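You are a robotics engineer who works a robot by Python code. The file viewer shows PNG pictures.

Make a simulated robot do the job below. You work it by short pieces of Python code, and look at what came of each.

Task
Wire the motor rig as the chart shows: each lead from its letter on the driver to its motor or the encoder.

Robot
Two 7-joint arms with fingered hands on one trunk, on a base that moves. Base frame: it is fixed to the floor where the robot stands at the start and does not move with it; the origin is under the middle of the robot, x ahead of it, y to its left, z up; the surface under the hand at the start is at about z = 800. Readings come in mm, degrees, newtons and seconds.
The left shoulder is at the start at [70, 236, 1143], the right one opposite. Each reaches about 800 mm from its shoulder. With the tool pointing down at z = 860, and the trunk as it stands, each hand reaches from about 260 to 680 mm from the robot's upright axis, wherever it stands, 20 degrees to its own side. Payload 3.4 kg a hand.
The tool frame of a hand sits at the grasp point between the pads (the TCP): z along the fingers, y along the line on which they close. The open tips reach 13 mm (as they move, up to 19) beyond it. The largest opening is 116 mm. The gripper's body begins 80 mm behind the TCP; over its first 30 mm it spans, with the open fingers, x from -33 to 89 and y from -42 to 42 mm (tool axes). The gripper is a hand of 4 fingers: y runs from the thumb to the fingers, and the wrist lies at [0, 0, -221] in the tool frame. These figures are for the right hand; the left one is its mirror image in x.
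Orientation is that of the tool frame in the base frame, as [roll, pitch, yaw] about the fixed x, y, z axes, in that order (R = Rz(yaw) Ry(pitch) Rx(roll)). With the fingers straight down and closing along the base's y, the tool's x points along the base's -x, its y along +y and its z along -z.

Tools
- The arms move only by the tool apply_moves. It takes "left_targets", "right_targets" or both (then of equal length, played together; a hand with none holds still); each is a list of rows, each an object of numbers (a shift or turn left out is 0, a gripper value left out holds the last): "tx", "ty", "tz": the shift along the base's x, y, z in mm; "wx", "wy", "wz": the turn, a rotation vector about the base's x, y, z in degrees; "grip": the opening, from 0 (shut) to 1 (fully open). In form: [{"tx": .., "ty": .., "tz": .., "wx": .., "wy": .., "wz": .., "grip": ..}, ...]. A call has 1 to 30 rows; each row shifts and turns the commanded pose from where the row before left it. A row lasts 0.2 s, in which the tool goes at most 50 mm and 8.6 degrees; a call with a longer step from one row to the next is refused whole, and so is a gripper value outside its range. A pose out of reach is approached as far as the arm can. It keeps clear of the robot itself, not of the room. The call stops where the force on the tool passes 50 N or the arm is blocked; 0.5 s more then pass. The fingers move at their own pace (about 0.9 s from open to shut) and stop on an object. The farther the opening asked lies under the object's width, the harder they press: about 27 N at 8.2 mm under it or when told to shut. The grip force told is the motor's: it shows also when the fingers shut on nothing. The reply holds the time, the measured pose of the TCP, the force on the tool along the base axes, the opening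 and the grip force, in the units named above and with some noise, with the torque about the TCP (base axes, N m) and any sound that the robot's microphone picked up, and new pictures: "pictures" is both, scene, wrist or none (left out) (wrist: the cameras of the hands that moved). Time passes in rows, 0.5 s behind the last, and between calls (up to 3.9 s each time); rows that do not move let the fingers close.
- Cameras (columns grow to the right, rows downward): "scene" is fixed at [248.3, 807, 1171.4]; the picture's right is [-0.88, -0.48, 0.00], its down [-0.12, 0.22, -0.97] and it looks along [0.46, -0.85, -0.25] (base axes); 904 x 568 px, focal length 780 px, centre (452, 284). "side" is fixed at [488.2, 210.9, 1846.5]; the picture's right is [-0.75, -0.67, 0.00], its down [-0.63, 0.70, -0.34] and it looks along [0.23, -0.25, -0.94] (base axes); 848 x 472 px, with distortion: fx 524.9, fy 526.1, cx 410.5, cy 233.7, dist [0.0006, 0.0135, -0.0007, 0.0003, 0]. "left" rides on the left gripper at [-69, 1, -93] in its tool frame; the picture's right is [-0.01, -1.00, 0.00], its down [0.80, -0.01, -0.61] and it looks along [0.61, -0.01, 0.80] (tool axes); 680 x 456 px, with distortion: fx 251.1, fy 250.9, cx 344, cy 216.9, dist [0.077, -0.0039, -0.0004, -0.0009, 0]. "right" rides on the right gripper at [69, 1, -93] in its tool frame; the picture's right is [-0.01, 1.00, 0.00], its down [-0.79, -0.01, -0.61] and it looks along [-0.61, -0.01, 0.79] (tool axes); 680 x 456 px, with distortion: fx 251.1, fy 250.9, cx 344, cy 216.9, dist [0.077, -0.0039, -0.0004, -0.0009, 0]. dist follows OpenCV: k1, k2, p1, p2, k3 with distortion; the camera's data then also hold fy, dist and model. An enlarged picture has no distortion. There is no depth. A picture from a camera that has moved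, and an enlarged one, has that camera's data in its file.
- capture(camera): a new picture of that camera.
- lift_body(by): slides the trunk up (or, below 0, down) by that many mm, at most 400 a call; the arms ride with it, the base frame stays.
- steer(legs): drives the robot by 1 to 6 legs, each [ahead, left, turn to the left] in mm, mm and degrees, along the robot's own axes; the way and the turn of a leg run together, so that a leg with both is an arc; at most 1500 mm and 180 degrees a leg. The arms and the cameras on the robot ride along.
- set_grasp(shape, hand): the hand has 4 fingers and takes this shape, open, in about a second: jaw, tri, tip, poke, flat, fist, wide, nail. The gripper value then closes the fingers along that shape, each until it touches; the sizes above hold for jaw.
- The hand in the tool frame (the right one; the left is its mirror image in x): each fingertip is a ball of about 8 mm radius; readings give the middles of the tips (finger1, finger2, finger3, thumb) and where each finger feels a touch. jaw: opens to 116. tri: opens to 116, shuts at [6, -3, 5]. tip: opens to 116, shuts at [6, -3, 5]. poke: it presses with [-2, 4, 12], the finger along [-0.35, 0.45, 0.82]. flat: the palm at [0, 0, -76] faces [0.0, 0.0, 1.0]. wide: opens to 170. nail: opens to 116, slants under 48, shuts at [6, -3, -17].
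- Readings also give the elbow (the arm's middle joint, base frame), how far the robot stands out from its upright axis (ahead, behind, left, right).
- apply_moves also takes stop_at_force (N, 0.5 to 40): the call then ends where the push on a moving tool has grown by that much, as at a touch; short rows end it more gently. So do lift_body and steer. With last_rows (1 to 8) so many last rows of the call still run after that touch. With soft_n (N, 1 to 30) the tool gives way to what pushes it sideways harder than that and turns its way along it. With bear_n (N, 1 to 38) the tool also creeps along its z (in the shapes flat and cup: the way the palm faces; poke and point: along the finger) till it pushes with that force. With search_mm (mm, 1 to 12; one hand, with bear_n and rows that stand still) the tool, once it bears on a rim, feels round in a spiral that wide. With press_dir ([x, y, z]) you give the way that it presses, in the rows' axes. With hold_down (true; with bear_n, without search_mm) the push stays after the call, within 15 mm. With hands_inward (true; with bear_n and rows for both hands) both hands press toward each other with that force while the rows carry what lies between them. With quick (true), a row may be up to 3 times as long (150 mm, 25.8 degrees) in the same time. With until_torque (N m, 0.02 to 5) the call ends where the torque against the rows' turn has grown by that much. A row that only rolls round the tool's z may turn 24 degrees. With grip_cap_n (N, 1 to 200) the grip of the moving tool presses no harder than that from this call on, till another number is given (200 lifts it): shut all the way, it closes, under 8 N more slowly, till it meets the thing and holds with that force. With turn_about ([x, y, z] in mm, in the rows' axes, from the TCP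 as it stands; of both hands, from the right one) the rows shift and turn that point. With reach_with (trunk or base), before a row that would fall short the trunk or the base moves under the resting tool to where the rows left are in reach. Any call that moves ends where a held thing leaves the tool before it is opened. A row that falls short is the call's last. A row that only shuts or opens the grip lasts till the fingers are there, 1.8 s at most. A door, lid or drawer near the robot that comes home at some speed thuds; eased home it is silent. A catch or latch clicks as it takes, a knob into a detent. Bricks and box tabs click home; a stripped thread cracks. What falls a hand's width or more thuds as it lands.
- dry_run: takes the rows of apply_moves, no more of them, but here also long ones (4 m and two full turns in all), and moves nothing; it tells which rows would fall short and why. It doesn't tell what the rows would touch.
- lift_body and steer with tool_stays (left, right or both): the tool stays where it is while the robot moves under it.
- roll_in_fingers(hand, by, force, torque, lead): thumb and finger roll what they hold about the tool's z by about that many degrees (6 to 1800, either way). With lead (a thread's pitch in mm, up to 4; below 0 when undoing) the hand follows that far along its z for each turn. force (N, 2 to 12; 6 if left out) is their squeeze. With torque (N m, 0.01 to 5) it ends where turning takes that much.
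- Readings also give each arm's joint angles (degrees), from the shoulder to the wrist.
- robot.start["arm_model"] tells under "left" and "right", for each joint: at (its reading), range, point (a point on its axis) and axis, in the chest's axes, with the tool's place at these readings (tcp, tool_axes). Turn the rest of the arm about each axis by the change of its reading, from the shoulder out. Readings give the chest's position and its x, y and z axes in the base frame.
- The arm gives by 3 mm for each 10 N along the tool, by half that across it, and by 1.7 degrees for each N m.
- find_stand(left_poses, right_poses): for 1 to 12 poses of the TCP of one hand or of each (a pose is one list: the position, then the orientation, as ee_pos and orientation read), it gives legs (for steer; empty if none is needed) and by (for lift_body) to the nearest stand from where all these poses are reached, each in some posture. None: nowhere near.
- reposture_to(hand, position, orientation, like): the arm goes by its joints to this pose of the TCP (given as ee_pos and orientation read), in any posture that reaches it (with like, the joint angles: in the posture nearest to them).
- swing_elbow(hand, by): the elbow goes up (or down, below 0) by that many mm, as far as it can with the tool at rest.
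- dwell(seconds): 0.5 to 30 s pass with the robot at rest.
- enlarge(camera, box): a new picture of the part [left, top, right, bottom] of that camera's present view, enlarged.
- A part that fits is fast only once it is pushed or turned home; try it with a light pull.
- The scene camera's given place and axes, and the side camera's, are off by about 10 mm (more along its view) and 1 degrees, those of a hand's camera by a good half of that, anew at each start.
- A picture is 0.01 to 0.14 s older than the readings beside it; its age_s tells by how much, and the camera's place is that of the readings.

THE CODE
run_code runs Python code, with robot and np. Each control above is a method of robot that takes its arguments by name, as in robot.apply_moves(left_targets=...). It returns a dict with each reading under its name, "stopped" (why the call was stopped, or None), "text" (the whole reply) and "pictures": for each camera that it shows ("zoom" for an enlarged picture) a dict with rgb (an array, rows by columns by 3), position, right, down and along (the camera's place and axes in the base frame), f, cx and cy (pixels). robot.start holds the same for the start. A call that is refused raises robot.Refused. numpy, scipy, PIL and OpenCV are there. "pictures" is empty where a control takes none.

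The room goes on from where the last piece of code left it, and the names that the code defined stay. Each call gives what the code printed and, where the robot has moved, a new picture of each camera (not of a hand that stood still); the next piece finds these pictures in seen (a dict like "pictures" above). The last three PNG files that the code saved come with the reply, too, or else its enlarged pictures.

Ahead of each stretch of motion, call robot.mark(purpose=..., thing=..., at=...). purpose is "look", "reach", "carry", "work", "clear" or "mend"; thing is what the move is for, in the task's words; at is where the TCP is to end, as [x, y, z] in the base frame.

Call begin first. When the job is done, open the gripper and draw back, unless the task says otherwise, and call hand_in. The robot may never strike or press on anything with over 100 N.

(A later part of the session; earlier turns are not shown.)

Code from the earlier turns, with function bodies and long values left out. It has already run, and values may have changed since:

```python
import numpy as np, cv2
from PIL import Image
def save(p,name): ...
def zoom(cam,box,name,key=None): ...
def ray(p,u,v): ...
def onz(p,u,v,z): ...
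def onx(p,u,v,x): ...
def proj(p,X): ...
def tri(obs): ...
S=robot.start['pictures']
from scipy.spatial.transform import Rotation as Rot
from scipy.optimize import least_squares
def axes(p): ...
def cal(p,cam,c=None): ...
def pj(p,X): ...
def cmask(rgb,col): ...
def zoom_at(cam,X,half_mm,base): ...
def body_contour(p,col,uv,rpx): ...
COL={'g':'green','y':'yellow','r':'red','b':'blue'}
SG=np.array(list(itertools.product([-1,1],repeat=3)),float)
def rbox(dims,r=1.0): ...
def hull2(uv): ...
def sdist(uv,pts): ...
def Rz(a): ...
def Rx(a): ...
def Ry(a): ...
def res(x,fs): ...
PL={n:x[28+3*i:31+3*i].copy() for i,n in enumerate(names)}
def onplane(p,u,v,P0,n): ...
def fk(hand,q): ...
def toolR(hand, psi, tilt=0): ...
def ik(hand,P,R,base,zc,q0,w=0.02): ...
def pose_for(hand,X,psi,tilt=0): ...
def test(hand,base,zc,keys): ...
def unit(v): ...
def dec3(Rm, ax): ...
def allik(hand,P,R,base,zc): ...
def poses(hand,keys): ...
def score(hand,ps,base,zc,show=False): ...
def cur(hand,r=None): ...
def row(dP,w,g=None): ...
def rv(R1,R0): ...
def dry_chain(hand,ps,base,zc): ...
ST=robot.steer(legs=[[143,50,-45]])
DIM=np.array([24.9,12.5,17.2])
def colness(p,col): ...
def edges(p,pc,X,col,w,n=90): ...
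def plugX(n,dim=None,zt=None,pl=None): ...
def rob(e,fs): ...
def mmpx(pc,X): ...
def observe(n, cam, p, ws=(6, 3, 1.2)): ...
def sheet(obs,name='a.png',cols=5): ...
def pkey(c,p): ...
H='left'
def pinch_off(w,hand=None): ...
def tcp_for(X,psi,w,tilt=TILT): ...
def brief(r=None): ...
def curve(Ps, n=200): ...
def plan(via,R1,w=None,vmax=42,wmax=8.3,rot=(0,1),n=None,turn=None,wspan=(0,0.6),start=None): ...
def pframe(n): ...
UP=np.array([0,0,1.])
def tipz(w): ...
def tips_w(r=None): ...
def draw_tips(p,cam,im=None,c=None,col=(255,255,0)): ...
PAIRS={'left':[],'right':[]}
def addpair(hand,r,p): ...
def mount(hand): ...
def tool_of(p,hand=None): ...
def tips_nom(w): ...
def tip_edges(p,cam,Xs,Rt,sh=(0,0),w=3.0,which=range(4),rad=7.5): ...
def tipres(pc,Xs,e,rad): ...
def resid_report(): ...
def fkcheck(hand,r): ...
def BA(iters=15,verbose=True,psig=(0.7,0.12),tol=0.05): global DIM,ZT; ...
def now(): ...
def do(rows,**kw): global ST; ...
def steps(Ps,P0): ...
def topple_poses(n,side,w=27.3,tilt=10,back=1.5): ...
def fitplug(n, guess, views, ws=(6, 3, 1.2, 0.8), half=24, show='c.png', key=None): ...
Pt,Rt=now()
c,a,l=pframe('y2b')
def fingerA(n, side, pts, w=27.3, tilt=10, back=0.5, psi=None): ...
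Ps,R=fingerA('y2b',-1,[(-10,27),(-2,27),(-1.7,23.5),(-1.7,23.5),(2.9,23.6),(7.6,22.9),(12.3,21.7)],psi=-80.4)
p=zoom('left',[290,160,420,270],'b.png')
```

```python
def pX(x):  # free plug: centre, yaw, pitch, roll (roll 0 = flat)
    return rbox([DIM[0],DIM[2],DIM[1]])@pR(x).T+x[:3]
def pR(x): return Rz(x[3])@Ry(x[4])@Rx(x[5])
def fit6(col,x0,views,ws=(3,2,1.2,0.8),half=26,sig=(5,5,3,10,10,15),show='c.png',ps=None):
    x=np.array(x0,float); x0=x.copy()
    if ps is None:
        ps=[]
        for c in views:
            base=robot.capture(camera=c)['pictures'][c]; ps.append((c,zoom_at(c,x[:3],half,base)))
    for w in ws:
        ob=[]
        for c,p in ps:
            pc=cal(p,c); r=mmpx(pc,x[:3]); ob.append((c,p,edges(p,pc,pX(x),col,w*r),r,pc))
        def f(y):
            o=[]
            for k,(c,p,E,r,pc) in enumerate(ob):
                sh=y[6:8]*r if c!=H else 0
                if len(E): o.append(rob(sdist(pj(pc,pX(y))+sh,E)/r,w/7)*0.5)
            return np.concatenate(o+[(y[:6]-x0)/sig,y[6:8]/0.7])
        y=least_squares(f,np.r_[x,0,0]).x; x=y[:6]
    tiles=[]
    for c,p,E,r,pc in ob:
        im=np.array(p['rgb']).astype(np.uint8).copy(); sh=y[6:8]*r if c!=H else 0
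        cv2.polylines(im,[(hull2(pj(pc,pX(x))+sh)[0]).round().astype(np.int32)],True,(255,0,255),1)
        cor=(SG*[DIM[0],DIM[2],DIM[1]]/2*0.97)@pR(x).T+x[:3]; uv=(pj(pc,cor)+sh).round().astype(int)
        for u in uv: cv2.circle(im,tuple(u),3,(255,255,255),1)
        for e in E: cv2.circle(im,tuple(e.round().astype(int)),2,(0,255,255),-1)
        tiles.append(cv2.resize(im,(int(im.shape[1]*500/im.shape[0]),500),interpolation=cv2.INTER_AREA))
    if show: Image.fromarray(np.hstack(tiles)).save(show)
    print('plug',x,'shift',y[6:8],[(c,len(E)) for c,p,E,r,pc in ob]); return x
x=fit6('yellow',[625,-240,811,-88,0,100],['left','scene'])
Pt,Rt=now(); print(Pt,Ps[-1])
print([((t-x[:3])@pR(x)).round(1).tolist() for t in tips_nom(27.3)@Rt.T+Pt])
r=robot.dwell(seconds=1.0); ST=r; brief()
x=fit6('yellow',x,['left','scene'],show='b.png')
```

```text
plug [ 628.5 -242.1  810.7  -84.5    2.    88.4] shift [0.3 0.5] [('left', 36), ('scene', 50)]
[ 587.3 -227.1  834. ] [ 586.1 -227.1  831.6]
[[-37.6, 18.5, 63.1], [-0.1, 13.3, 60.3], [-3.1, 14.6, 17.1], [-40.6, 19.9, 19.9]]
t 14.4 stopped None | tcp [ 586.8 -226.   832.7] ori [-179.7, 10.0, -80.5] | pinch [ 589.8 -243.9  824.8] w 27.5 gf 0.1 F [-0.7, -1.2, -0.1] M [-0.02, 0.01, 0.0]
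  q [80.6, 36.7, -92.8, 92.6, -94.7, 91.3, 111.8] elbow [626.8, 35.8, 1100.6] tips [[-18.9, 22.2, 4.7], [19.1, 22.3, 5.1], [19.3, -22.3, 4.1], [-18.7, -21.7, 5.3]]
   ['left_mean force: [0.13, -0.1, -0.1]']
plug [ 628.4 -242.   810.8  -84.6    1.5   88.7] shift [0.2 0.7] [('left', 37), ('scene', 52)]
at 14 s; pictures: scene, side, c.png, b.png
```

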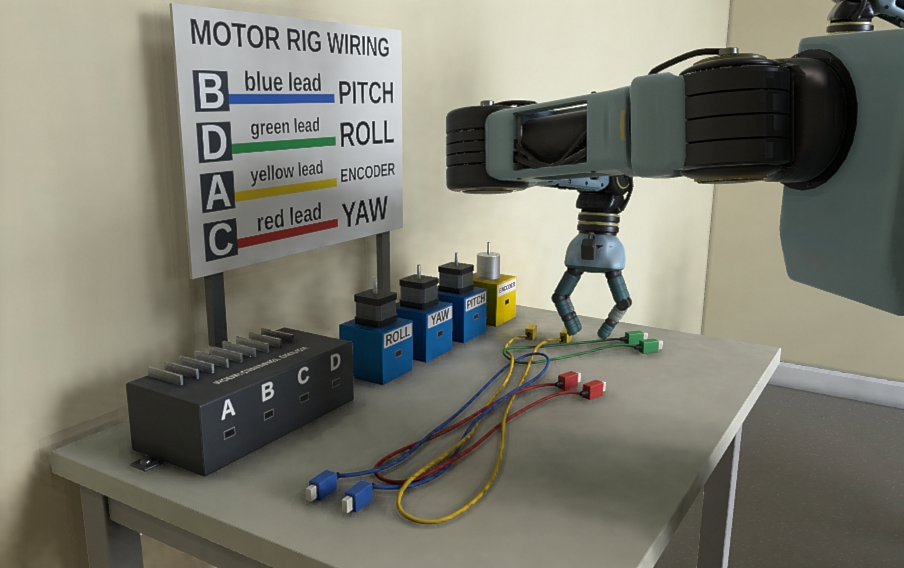

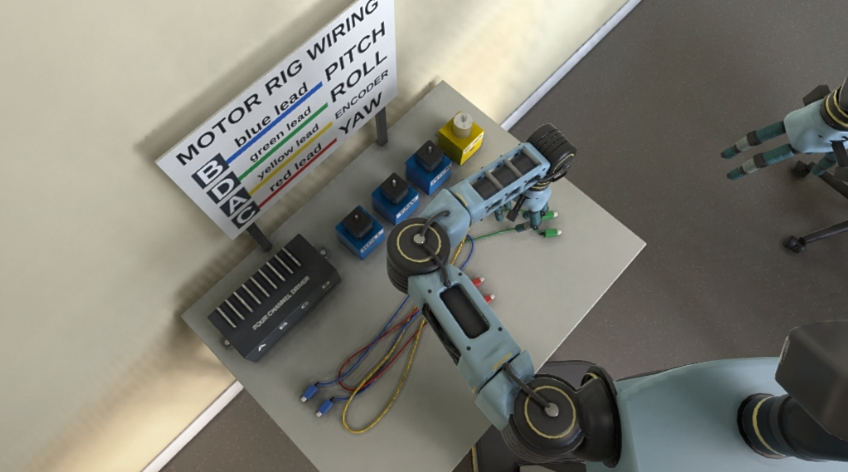

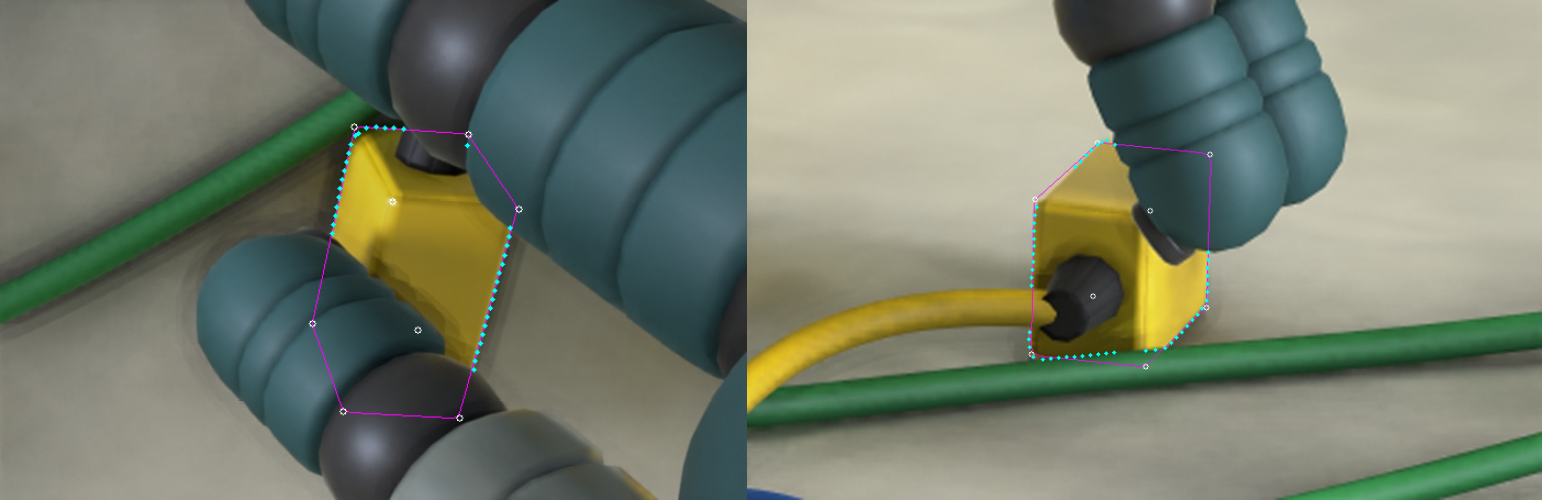

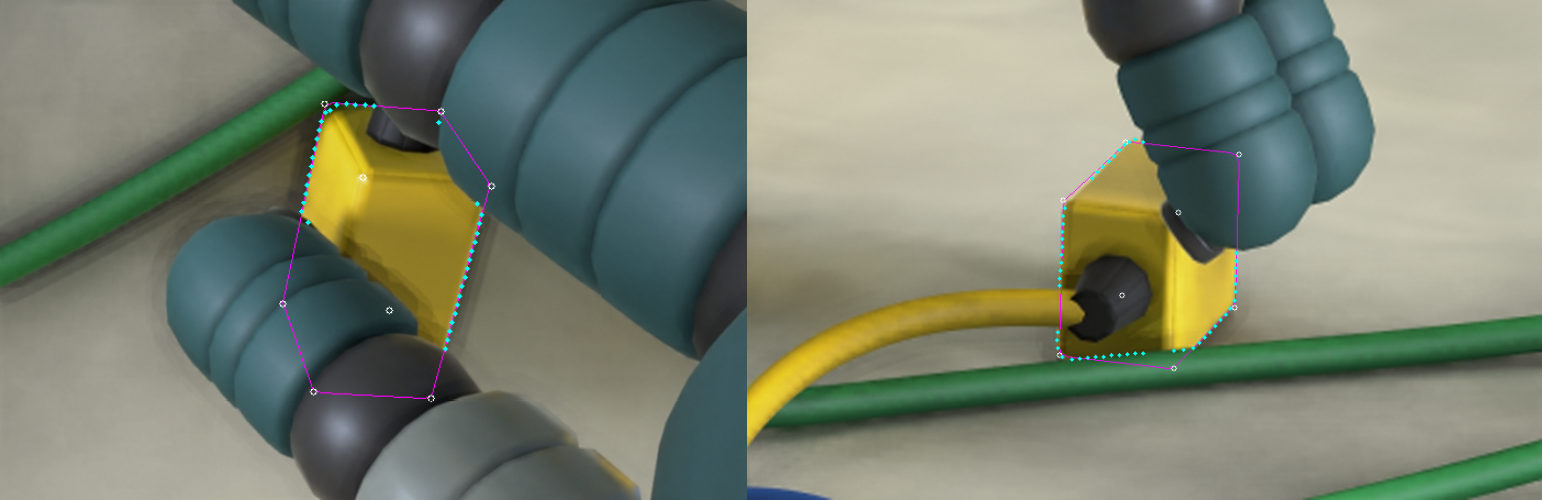

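```python
PL['y2c']=np.array([628.4,-242,-84.6])
Pt,Rt=now(); CMD=[Pt+[-0.6,0,-1.2],Rt]
LOG=[]
def do(rows,**kw):
    global ST
    ST=robot.apply_moves(**{H+'_targets':rows},**kw)
    p=robot.capture(camera=H)['pictures'][H]
    if len(PAIRS[H])<40: addpair(H,ST,p)
    for r in rows:
        CMD[0]=CMD[0]+[r['tx'],r['ty'],r['tz']]; CMD[1]=Rot.from_rotvec(np.radians([r['wx'],r['wy'],r['wz']])).as_matrix()@CMD[1]
    P,R=tool_of(p); LOG.append((CMD[0].copy(),P,np.array(ST[H+'_ee_pos'])))
    print('actual-cmd',(P-CMD[0]).round(2).tolist(),rv(R,CMD[1]).round(2).tolist(),'reading-actual',(ST[H+'_ee_pos']-P).round(1).tolist())
    if ST['stopped'] or 'bear_n' in kw: CMD[0],CMD[1]=P,R
    return ST
def fingerB(n,side,pts,w,tilt=10,back=0.5,psi=None):
    # the leading finger works, so that its pad trails; pts as for fingerA
    c,a,l=pframe(n); psi=PL[n][2] if psi is None else psi; lh=np.array([-np.sin(np.radians(psi)),np.cos(np.radians(psi)),0]); out=[]
    for x_,z in pts:
        P,R=tcp_for(c-back*a+side*l*(6.0+x_)-side*lh*(w/2+8)+UP*z,psi,w,tilt); out.append(P)
    return out,R
WB=16
Ps,R=fingerB('y1',-1,[(-3,34),(-3,23.0)],WB-0.8)
rows=plan([CMD[0]+UP*13,Ps[0]+UP*4,Ps[0]-UP*4],R,w=WB,vmax=22,start=CMD)
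rows+=[row([0,0,-3.5],[0,0,0])]*2+[row([0,0,0],[0,0,0])]*2
robot.mark(purpose='reach',thing='yellow lead',at=Ps[-1].round().tolist())
do(rows); brief(); print(len(rows),Ps[-1],CMD[0])
p=zoom_at('scene',[685,-232,818],35,S['scene']); save(p,'a.png')
p=zoom('left',[270,160,420,280],'b.png')
```

```text
actual-cmd [-1.24, 1.1, 2.84] [-0.13, 0.06, 0.03] reading-actual [1.6, 0.1, -0.4]
t 16.7 stopped None | tcp [ 690.  -211.4  835.4] ori [179.9, 9.9, -80.1] | pinch [ 693.4 -229.1  827.8] w 15.2 gf 0.0 F [0.3, -0.5, 5.0] M [-0.1, 0.05, -0.04]
  q [81.2, 38.9, -91.7, 75.6, -94.3, 91.1, 92.8] elbow [629.2, 48.4, 1101.7] tips [[-19.4, 15.7, 4.5], [19.1, 15.7, 3.9], [19.0, -16.3, 4.8], [-20.1, -15.8, 5.5]]
   ['left_mean force: [-0.96, -0.81, 4.38]', 'left_touch: [-, [23.0, 16.5, 14.4], -, -]', "left joints allow a turn about the tool's z of: [260.0, -80.0]"]
11 [ 689.6 -212.6  832.9] [ 689.6 -212.6  832.9]
at 17 s; pictures: scene, left, side, a.png, b.png
```

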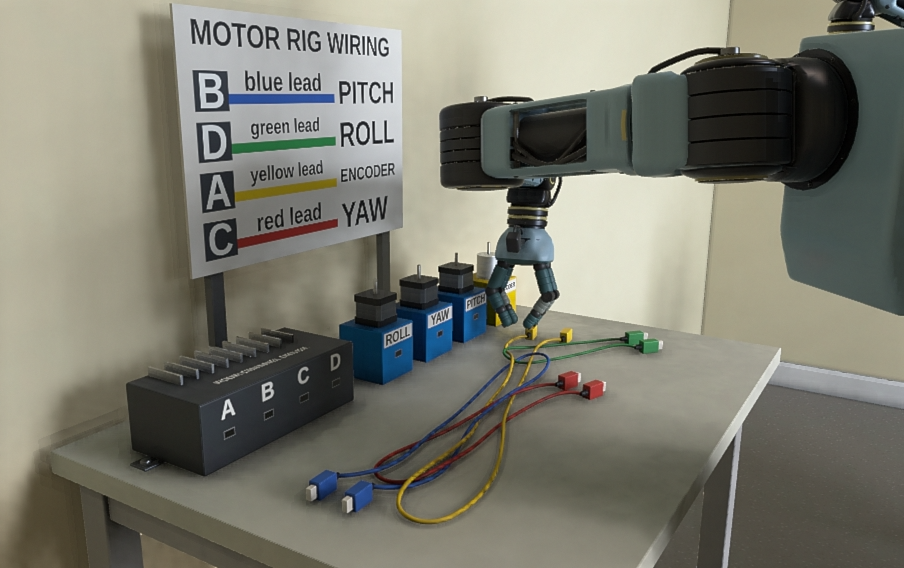

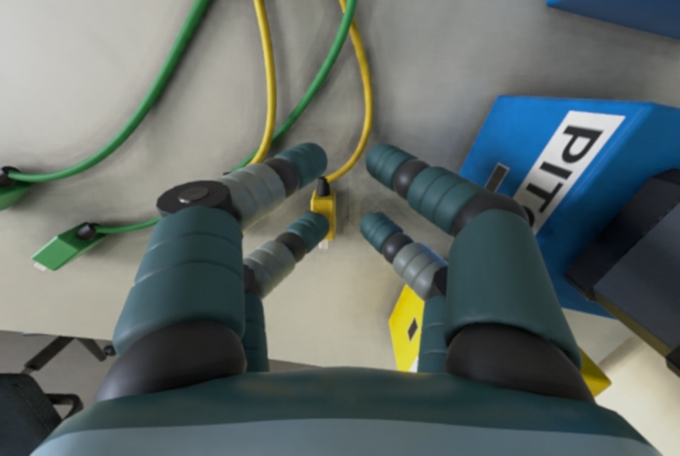

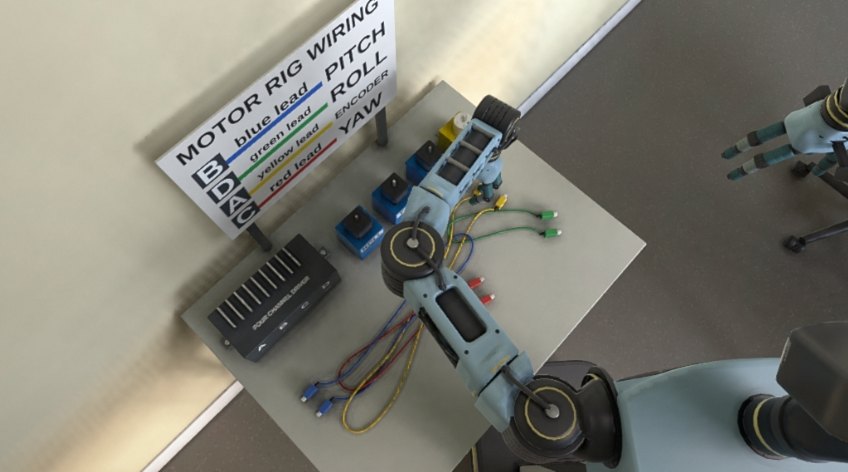

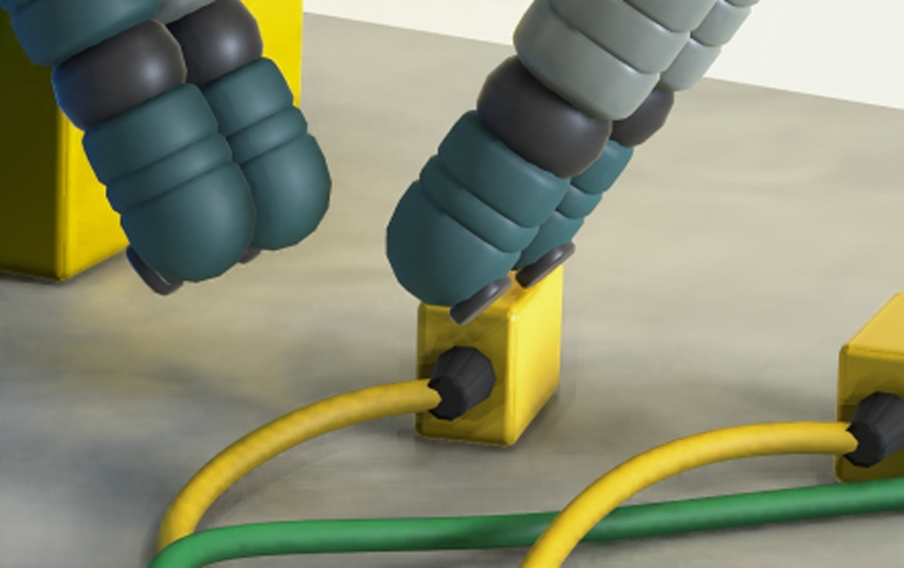

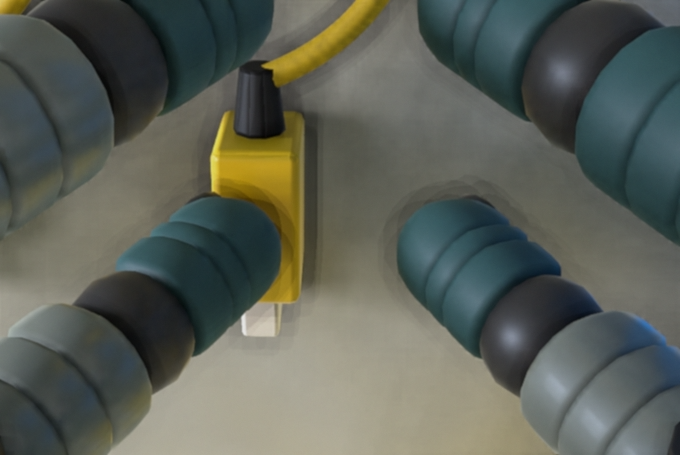

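```python
DRAG=[(1.6,23.0),(6.3,22.5),(11,22.3),(16,22.0),(21,22.3),(24,23)]
Ps,R=fingerB('y1',-1,DRAG,WB-0.8)
robot.mark(purpose='work',thing='yellow lead',at=Ps[-1].round().tolist())
do(steps(Ps,CMD[0])+[row([0,0,0],[0,0,0])]); brief()
p=zoom_at('scene',[665,-232,815],35,S['scene']); save(p,'a.png')
p=zoom('left',[270,160,420,280],'b.png')
```

```text
actual-cmd [0.4, 0.14, -1.64] [0.12, -0.03, 0.09] reading-actual [-1.1, -1.5, 1.4]
t 18.3 stopped None | tcp [ 662.3 -218.5  832.7] ori [-180.0, 10.2, -80.1] | pinch [ 665.1 -236.   824.2] w 15.3 gf 0.0 F [-0.4, -0.4, 1.2] M [-0.02, 0.0, 0.04]
  q [80.7, 38.5, -91.8, 80.5, -94.7, 91.3, 98.1] elbow [631.1, 45.2, 1101.2] tips [[-19.4, 15.7, 4.5], [18.8, 16.7, 5.6], [19.0, -16.3, 4.8], [-20.1, -15.8, 5.5]]
   ["left joints allow a turn about the tool's z of: [270.0, -70.0]"]
at 18 s; pictures: scene, left, side, a.png, b.png
```

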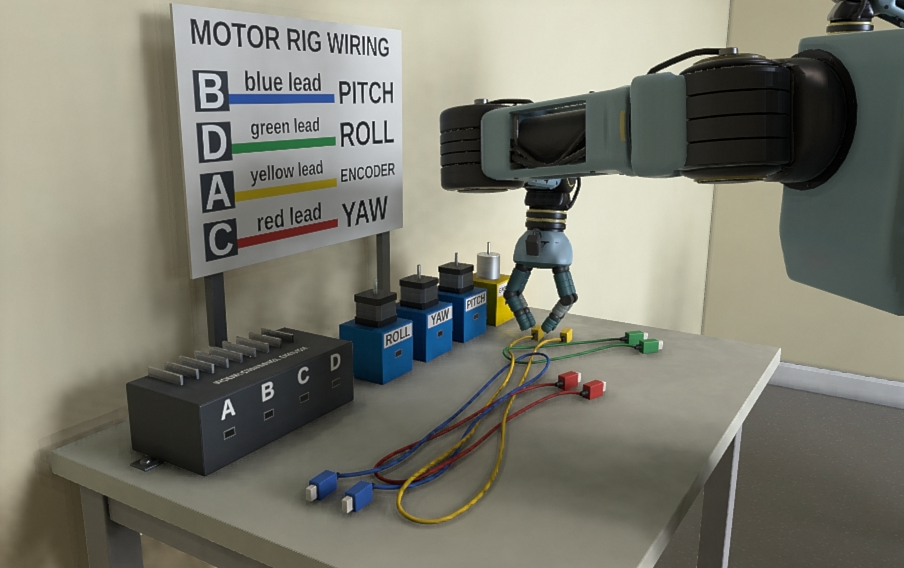

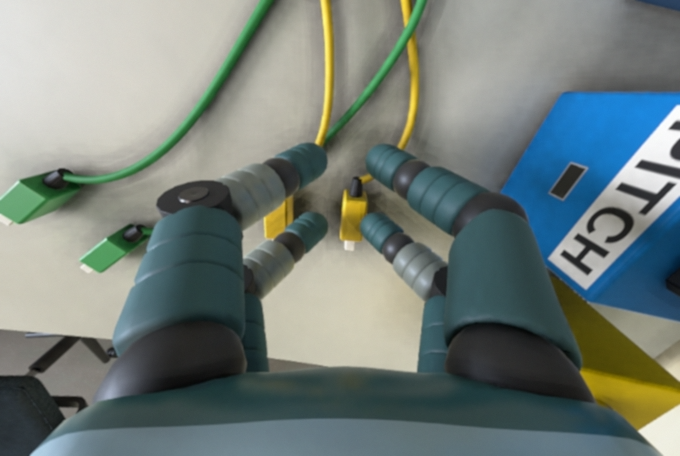

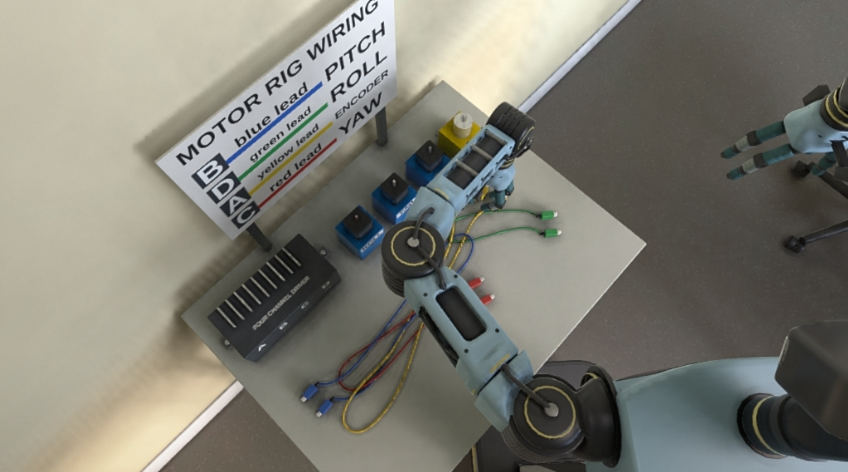

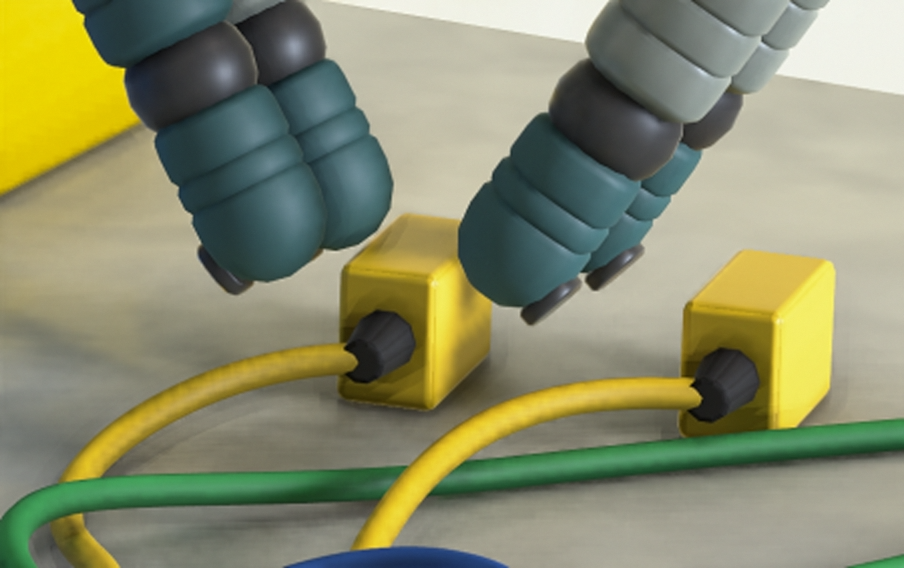

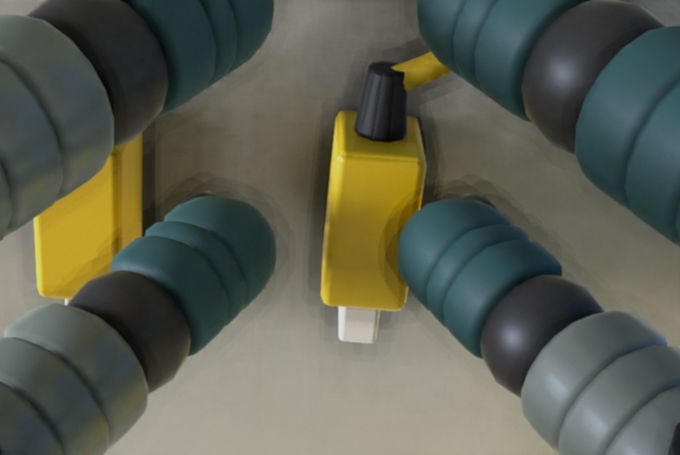

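```python
ob=fitplug('y1b',[671,-233.5,-83],['left','scene'],ws=(3,2,1.2,0.8))
Pt,Rt=now(); c,a,l=pframe('y1b')
print([[round(float((t-c)@v),1) for v in (a,l,UP)] for t in tips_nom(15.5)@Rt.T+Pt])
CMD[0]=CMD[0]+[0,0,-0.3]
Ps,R=fingerB('y1b',+1,[(-1,30),(-4.3,30),(-4.3,27),(-4.3,24.3),(-4.3,24.3),(-1,24.5),(2,24.5),(5,24.3)],15.5,psi=-80.2)
print(CMD[0],Ps[0])
robot.mark(purpose='mend',thing='yellow lead',at=Ps[-1].round().tolist())
do(steps(Ps,CMD[0])+[row([0,0,0],[0,0,0])]*3); brief()
p=zoom_at('scene',[675,-232,815],30,S['scene']); save(p,'a.png')
p=zoom('left',[280,165,430,275],'b.png')
```

```text
y1b [ 671.  -233.5  -84.7] [('left', 71, 0.08), ('scene', 61, 0.36)]
[[-35.3, -23.2, 28.1], [2.0, -20.3, 21.4], [-0.5, 11.1, 21.4], [-37.8, 8.2, 28.1]]
[ 663.  -217.2  832.6] [ 657.3 -217.6  839.9]
actual-cmd [0.31, 0.56, 1.01] [0.17, 0.08, 0.13] reading-actual [-0.2, -0.5, 0.2]
t 20.6 stopped None | tcp [ 663.4 -217.   835.4] ori [-180.0, 10.2, -80.1] | pinch [ 666.2 -234.5  826.9] w 15.7 gf 0.1 F [-0.6, -0.5, -1.0] M [0.01, -0.01, -0.02]
  q [80.9, 38.7, -91.5, 80.5, -94.5, 91.7, 98.0] elbow [632.3, 45.6, 1102.3] tips [[-19.4, 15.7, 4.5], [18.8, 16.7, 5.6], [19.0, -16.3, 4.8], [-20.1, -15.8, 5.5]]
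   ['left_mean force: [0.09, -0.16, 0.16]', "left joints allow a turn about the tool's z of: [270.0, -70.0]"]
at 21 s; pictures: scene, left, side, c.png, a.png, b.png
```

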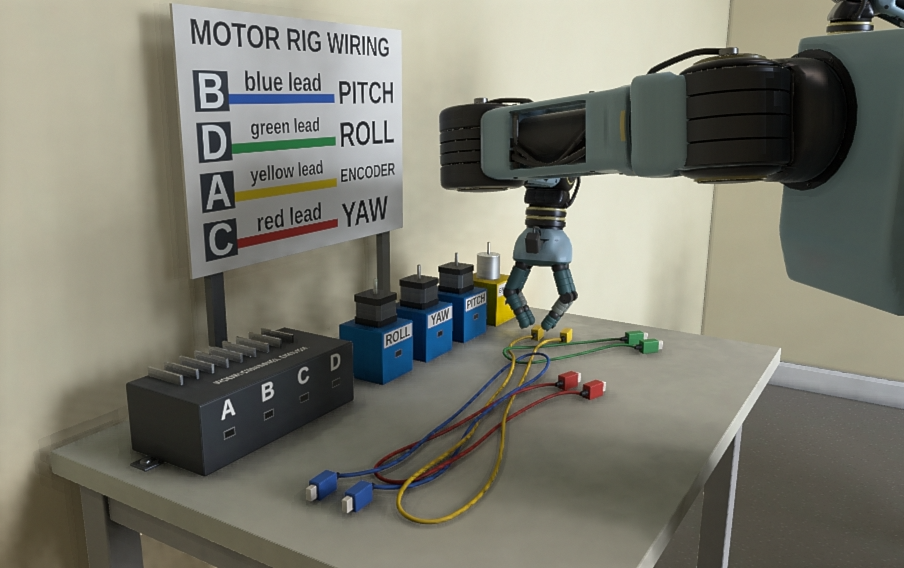

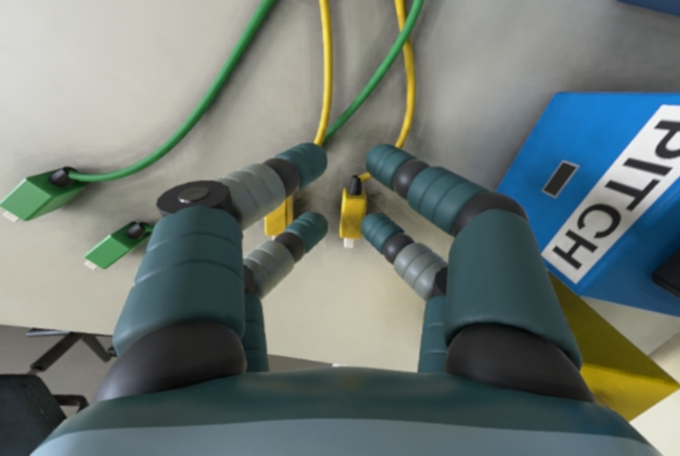

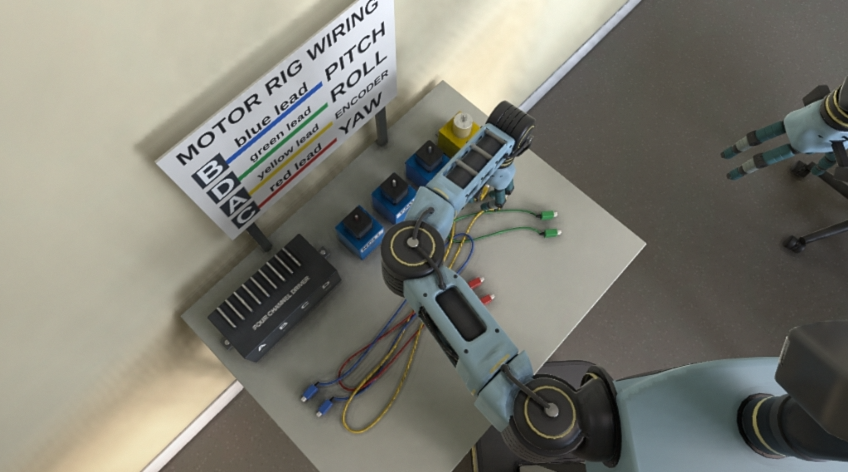

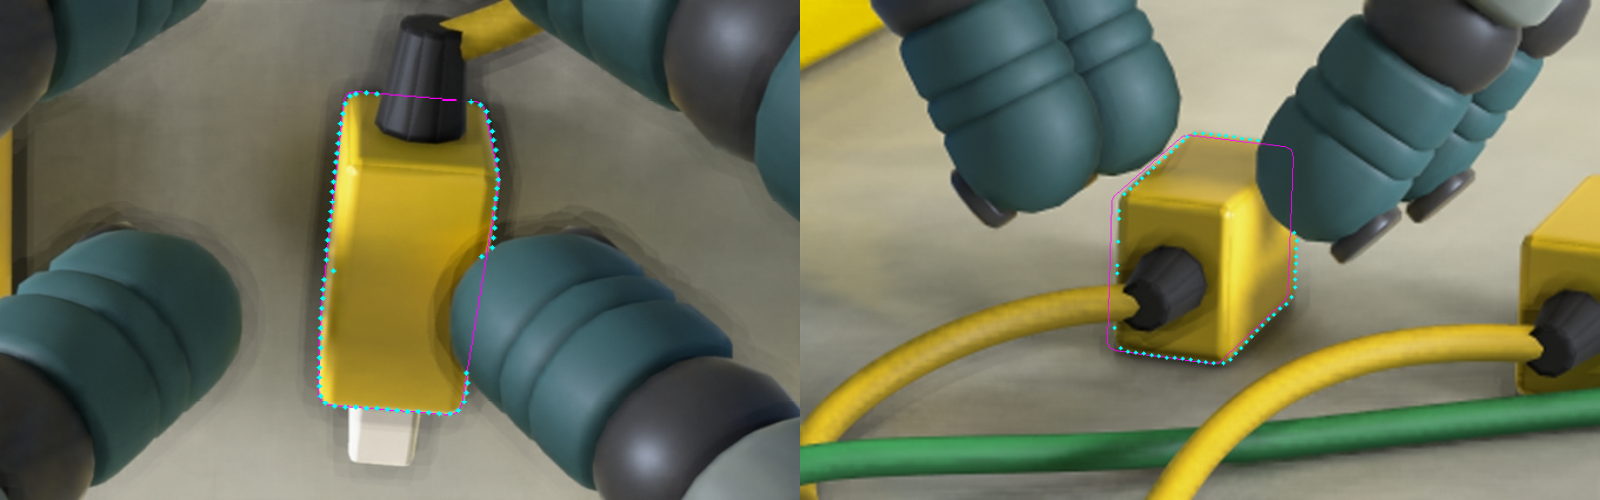

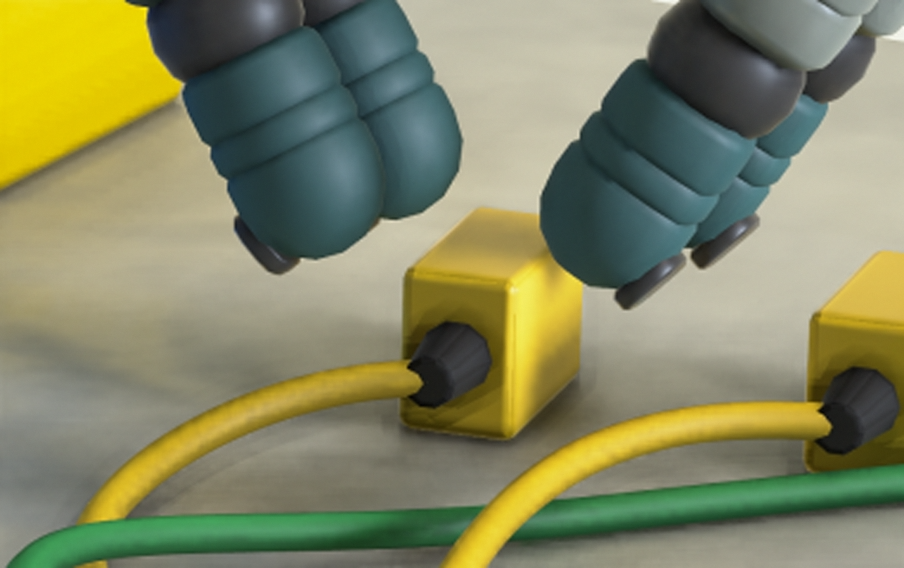

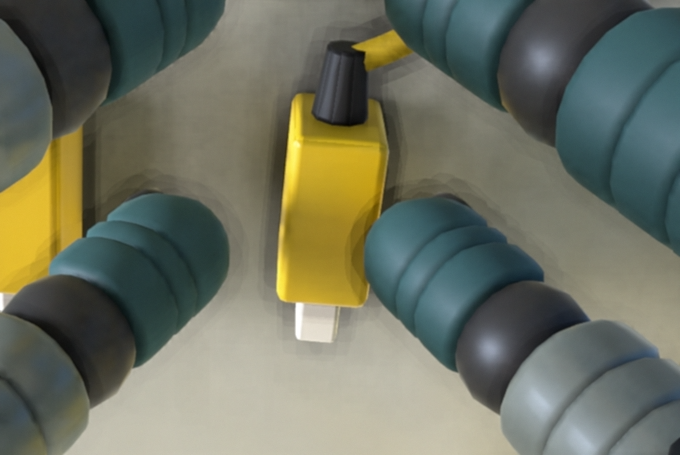

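```python
Ps,R=fingerB('y1b',+1,[(2,30),(-3.5,30),(-3.5,25.5),(-3.5,22),(-3.5,22),(-0.5,22),(2.5,22)],15.5,psi=-80.2)
robot.mark(purpose='mend',thing='yellow lead',at=Ps[-1].round().tolist())
do(steps(Ps,CMD[0])+[row([0,0,0],[0,0,0])]*2); brief()
p=zoom_at('scene',[675,-232,815],25,S['scene']); save(p,'a.png')
x=fit6('yellow',[673,-233.5,811,-84,0,80],['left','scene'])
```

```text
actual-cmd [1.31, -0.32, 1.11] [-0.13, -0.31, 0.11] reading-actual [0.4, 0.5, 1.0]
t 23.0 stopped None | tcp [ 662.5 -217.1  834. ] ori [-179.8, 9.9, -79.9] | pinch [ 666.9 -234.5  825.1] w 16.0 gf 0.0 F [2.2, -0.8, 4.6] M [-0.1, -0.09, 0.04]
  q [80.6, 38.7, -91.5, 81.0, -95.0, 91.3, 98.5] elbow [630.9, 46.2, 1101.4] tips [[-19.4, 15.7, 4.5], [18.8, 16.7, 5.6], [19.6, -19.3, 5.8], [-20.1, -15.8, 5.5]]
   ['left_mean force: [0.6, 0.07, 5.92]', 'left_touch: [-, -, [21.2, -18.5, 13.3], -]', "left joints allow a turn about the tool's z of: [270.0, -70.0]"]
plug [ 673.7 -234.7  812.2  -83.9   -2.2   90.6] shift [-0.1 -0.2] [('left', 44), ('scene', 39)]
at 23 s; pictures: scene, side, a.png, c.png
```

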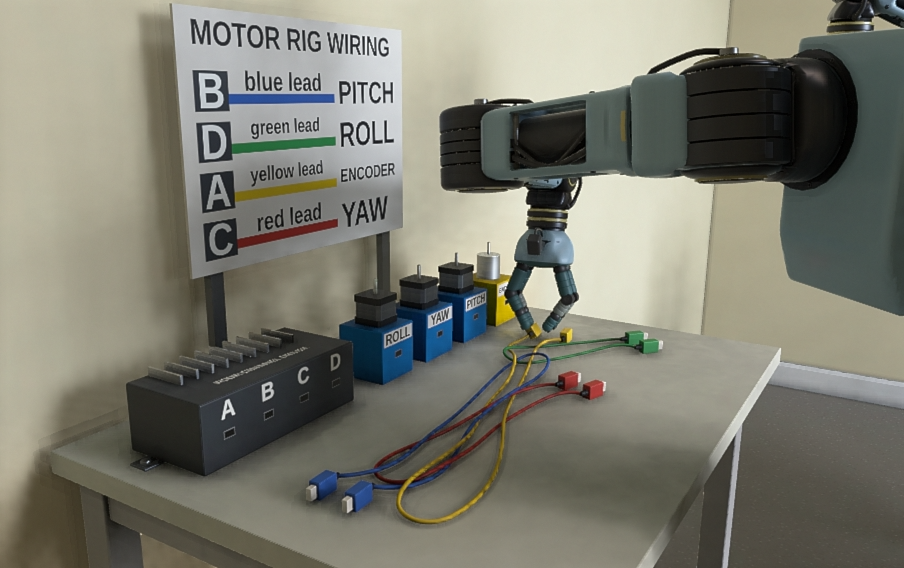

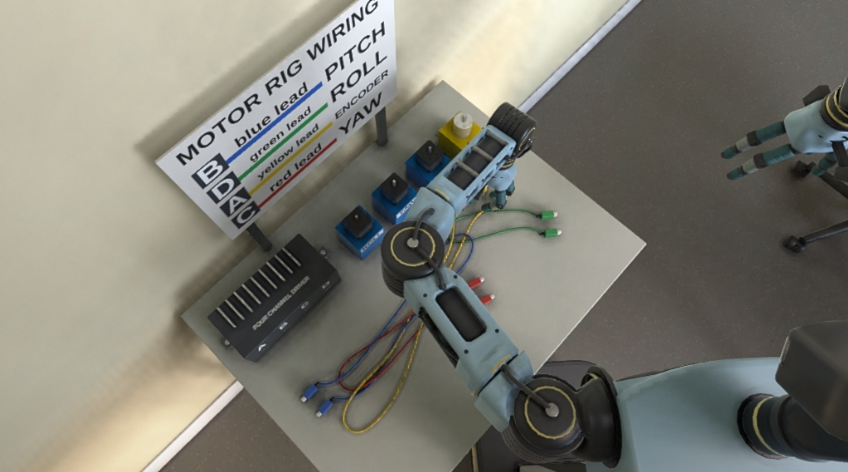

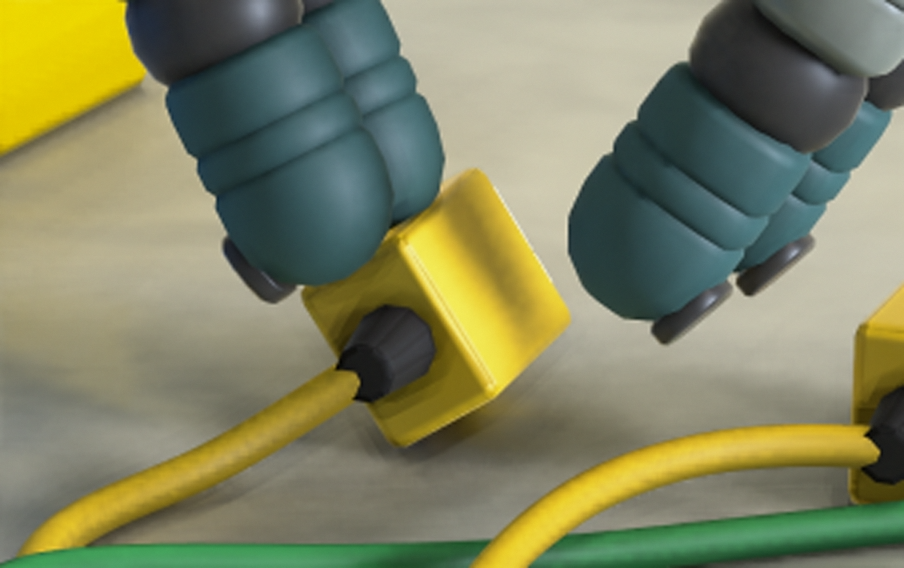

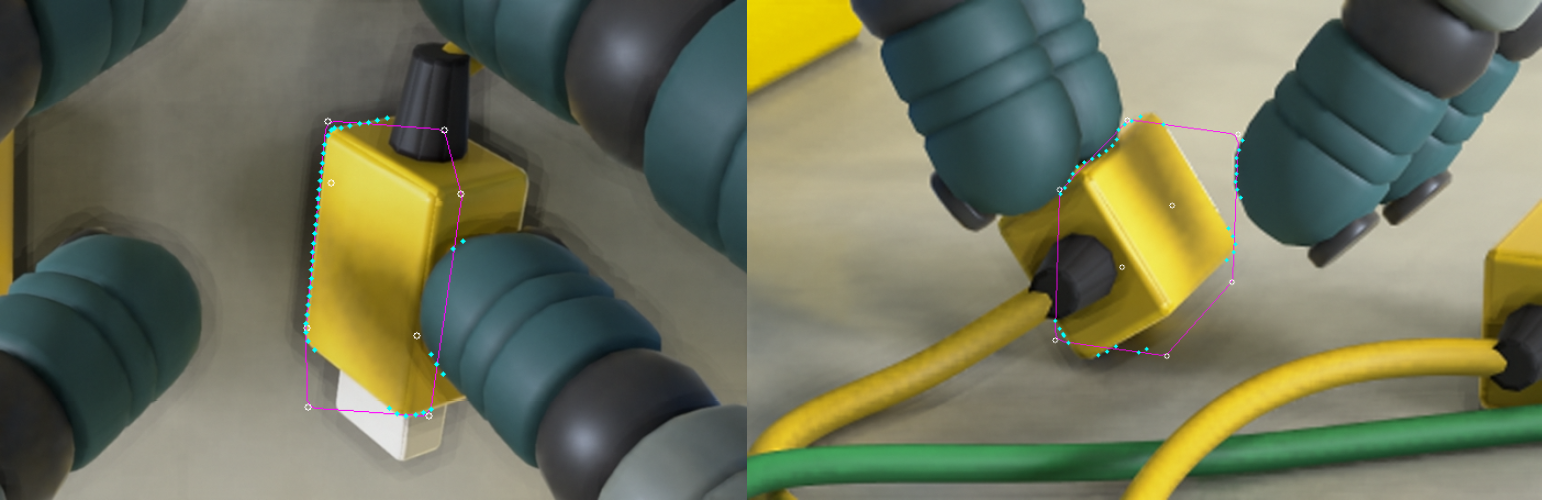

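```python
x=fit6('yellow',[676,-234,812.3,-84,0,52],['left','scene'],ws=(3,2,1.5,1.0,0.7))
Pt,Rt=now(); cor=(SG*[DIM[0],DIM[2],DIM[1]]/2)@pR(x).T+x[:3]; print(cor)
tp=np.array(ST['left_touch'][2]); print('touch',Pt+Rt@tp,'ball',Pt+Rt@np.array(ST['left_fingertips'][2]))
zoom('scene',[490,315,580,371],'a.png')
zoom('left',[290,20,470,260],'b.png')
```

```text
plug [ 676.8 -233.3  812.6  -83.8   -0.    54.7] shift [0.3 0.2] [('left', 63), ('scene', 67)]
[[ 675.6 -220.6  801.8]
 [ 665.2 -221.7  809.1]
 [ 685.6 -219.5  816. ]
 [ 675.3 -220.6  823.4]
 [ 678.4 -246.   801.8]
 [ 668.  -247.2  809.1]
 [ 688.4 -245.   816. ]
 [ 678.  -246.1  823.4]]
touch [ 683.4 -232.5  816.7] ball [ 684.1 -232.1  824.4]
at 23 s; pictures: c.png, a.png, b.png
```

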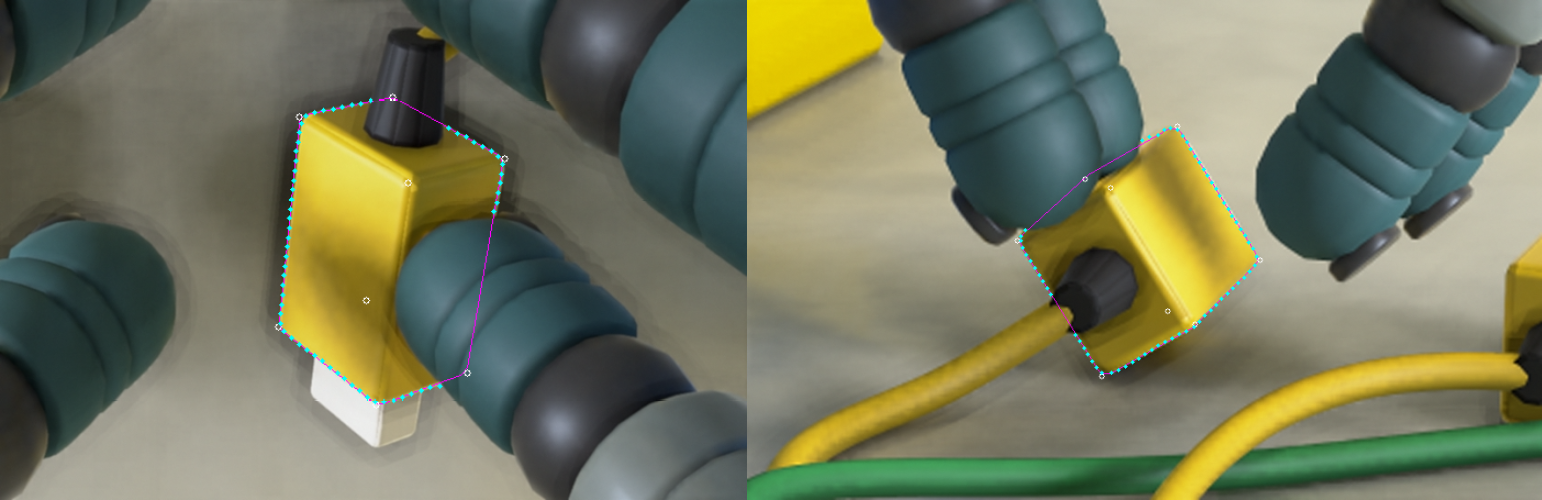

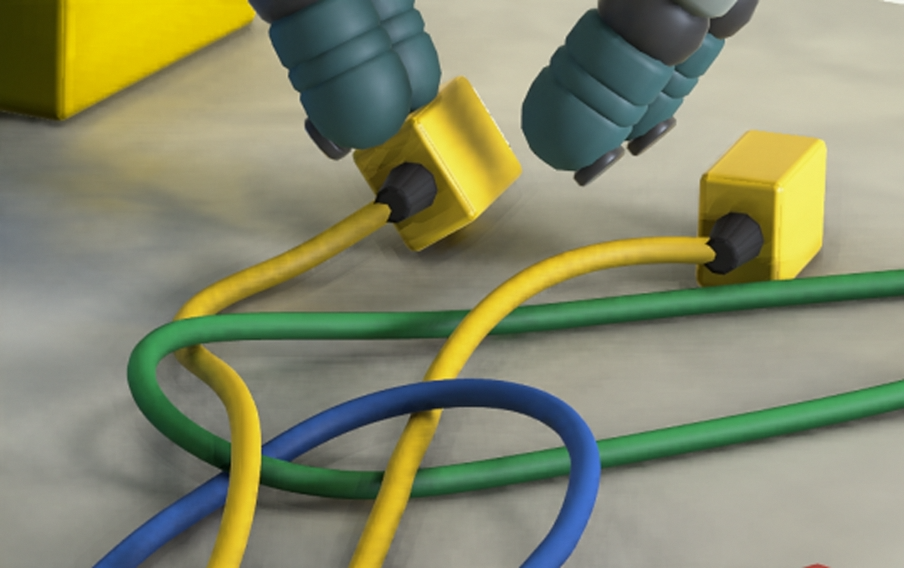

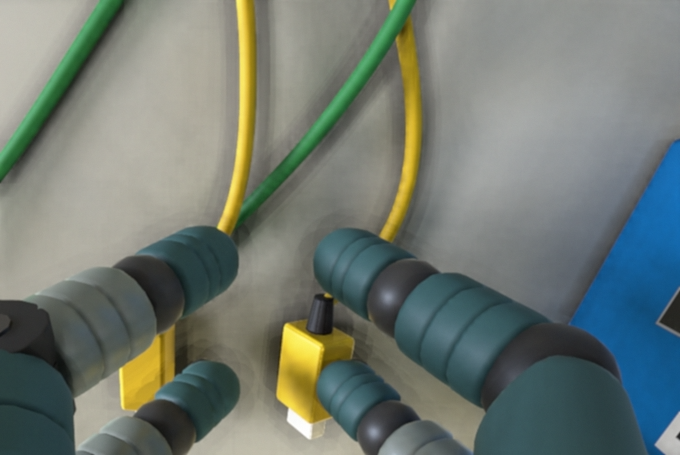

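```python
def roll_poses(n,side,pts,psi=None,back=0.5):
    # pts: (x,z of the working fingertip from the plug's far bottom edge, hand roll, opening, tilt)
    c,a,l=pframe(n); psi=PL[n][2] if psi is None else psi; out=[]
    for x_,z,rho,w,tilt in pts:
        R=Rz(psi)@Rx(side*rho)@Rz(-psi)@toolR(H,psi,tilt)
        sy=-side if H=='left' else side   # tool y of the working finger
        A=c-back*a+side*l*(6.0+x_)+UP*z
        out.append((A-R@(pinch_off(w)+[0,sy*(w/2+8),0]),R,w))
    return out
def prow(ps,dw=0.7):
    P0,R0=CMD; o=[]
    for P,R,w in ps: o.append(row(P-P0,rv(R,R0),None if w is None else (w+dw)/116)); P0,R0=P,R
    return o
ps=roll_poses('y1b',1,[(2.5,22,0,15.3,10),(4.3,22.2,3.5,15.3,10),(6.1,22.3,7,15.3,10),(7.7,22.3,10.5,15.3,10),(9.2,22.2,14,15.3,10),(10.9,21.7,15,15.3,10),(12.6,21,15,15.3,10)],psi=-80.2)
print(ps[0][0]-CMD[0],rv(ps[0][1],CMD[1]))
rows=prow([(P,R,None) for P,R,w in ps[1:]])
robot.mark(purpose='work',thing='yellow lead',at=ps[-1][0].round().tolist())
do(rows+[row([0,0,0],[0,0,0])]*2); brief()
p=zoom_at('scene',[675,-232,815],30,S['scene']); save(p,'a.png')
x=fit6('yellow',[683,-233,812,-84,0,25],['left','scene'],ws=(4,3,2,1.2,0.8))
```

```text
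[0.1 0.  0. ] [-0.  0. -0.]
actual-cmd [-0.16, -0.47, 1.07] [-0.02, -0.15, 0.36] reading-actual [-0.1, -0.7, 0.2]
t 25.2 stopped None | tcp [ 669.1 -217.8  827.9] ori [-164.6, 9.5, -77.3] | pinch [ 673.8 -234.9  819.9] w 16.1 gf 0.0 F [0.0, 0.1, 0.5] M [0.0, 0.01, 0.05]
  q [83.8, 36.3, -98.6, 87.0, -105.8, 91.6, 110.0] elbow [629.1, 34.0, 1106.2] tips [[-19.4, 15.7, 4.5], [18.8, 16.7, 5.6], [18.8, -15.6, 4.3], [-20.1, -15.8, 5.5]]
   ['left_mean force: [0.02, 0.01, 0.28]', "left joints allow a turn about the tool's z of: [280.0, -60.0]"]
plug [ 681.  -234.6  811.   -82.6  -17.4   17.4] shift [-0.2 -0.3] [('left', 13), ('scene', 21)]
at 25 s; pictures: scene, left, side, a.png, c.png
```

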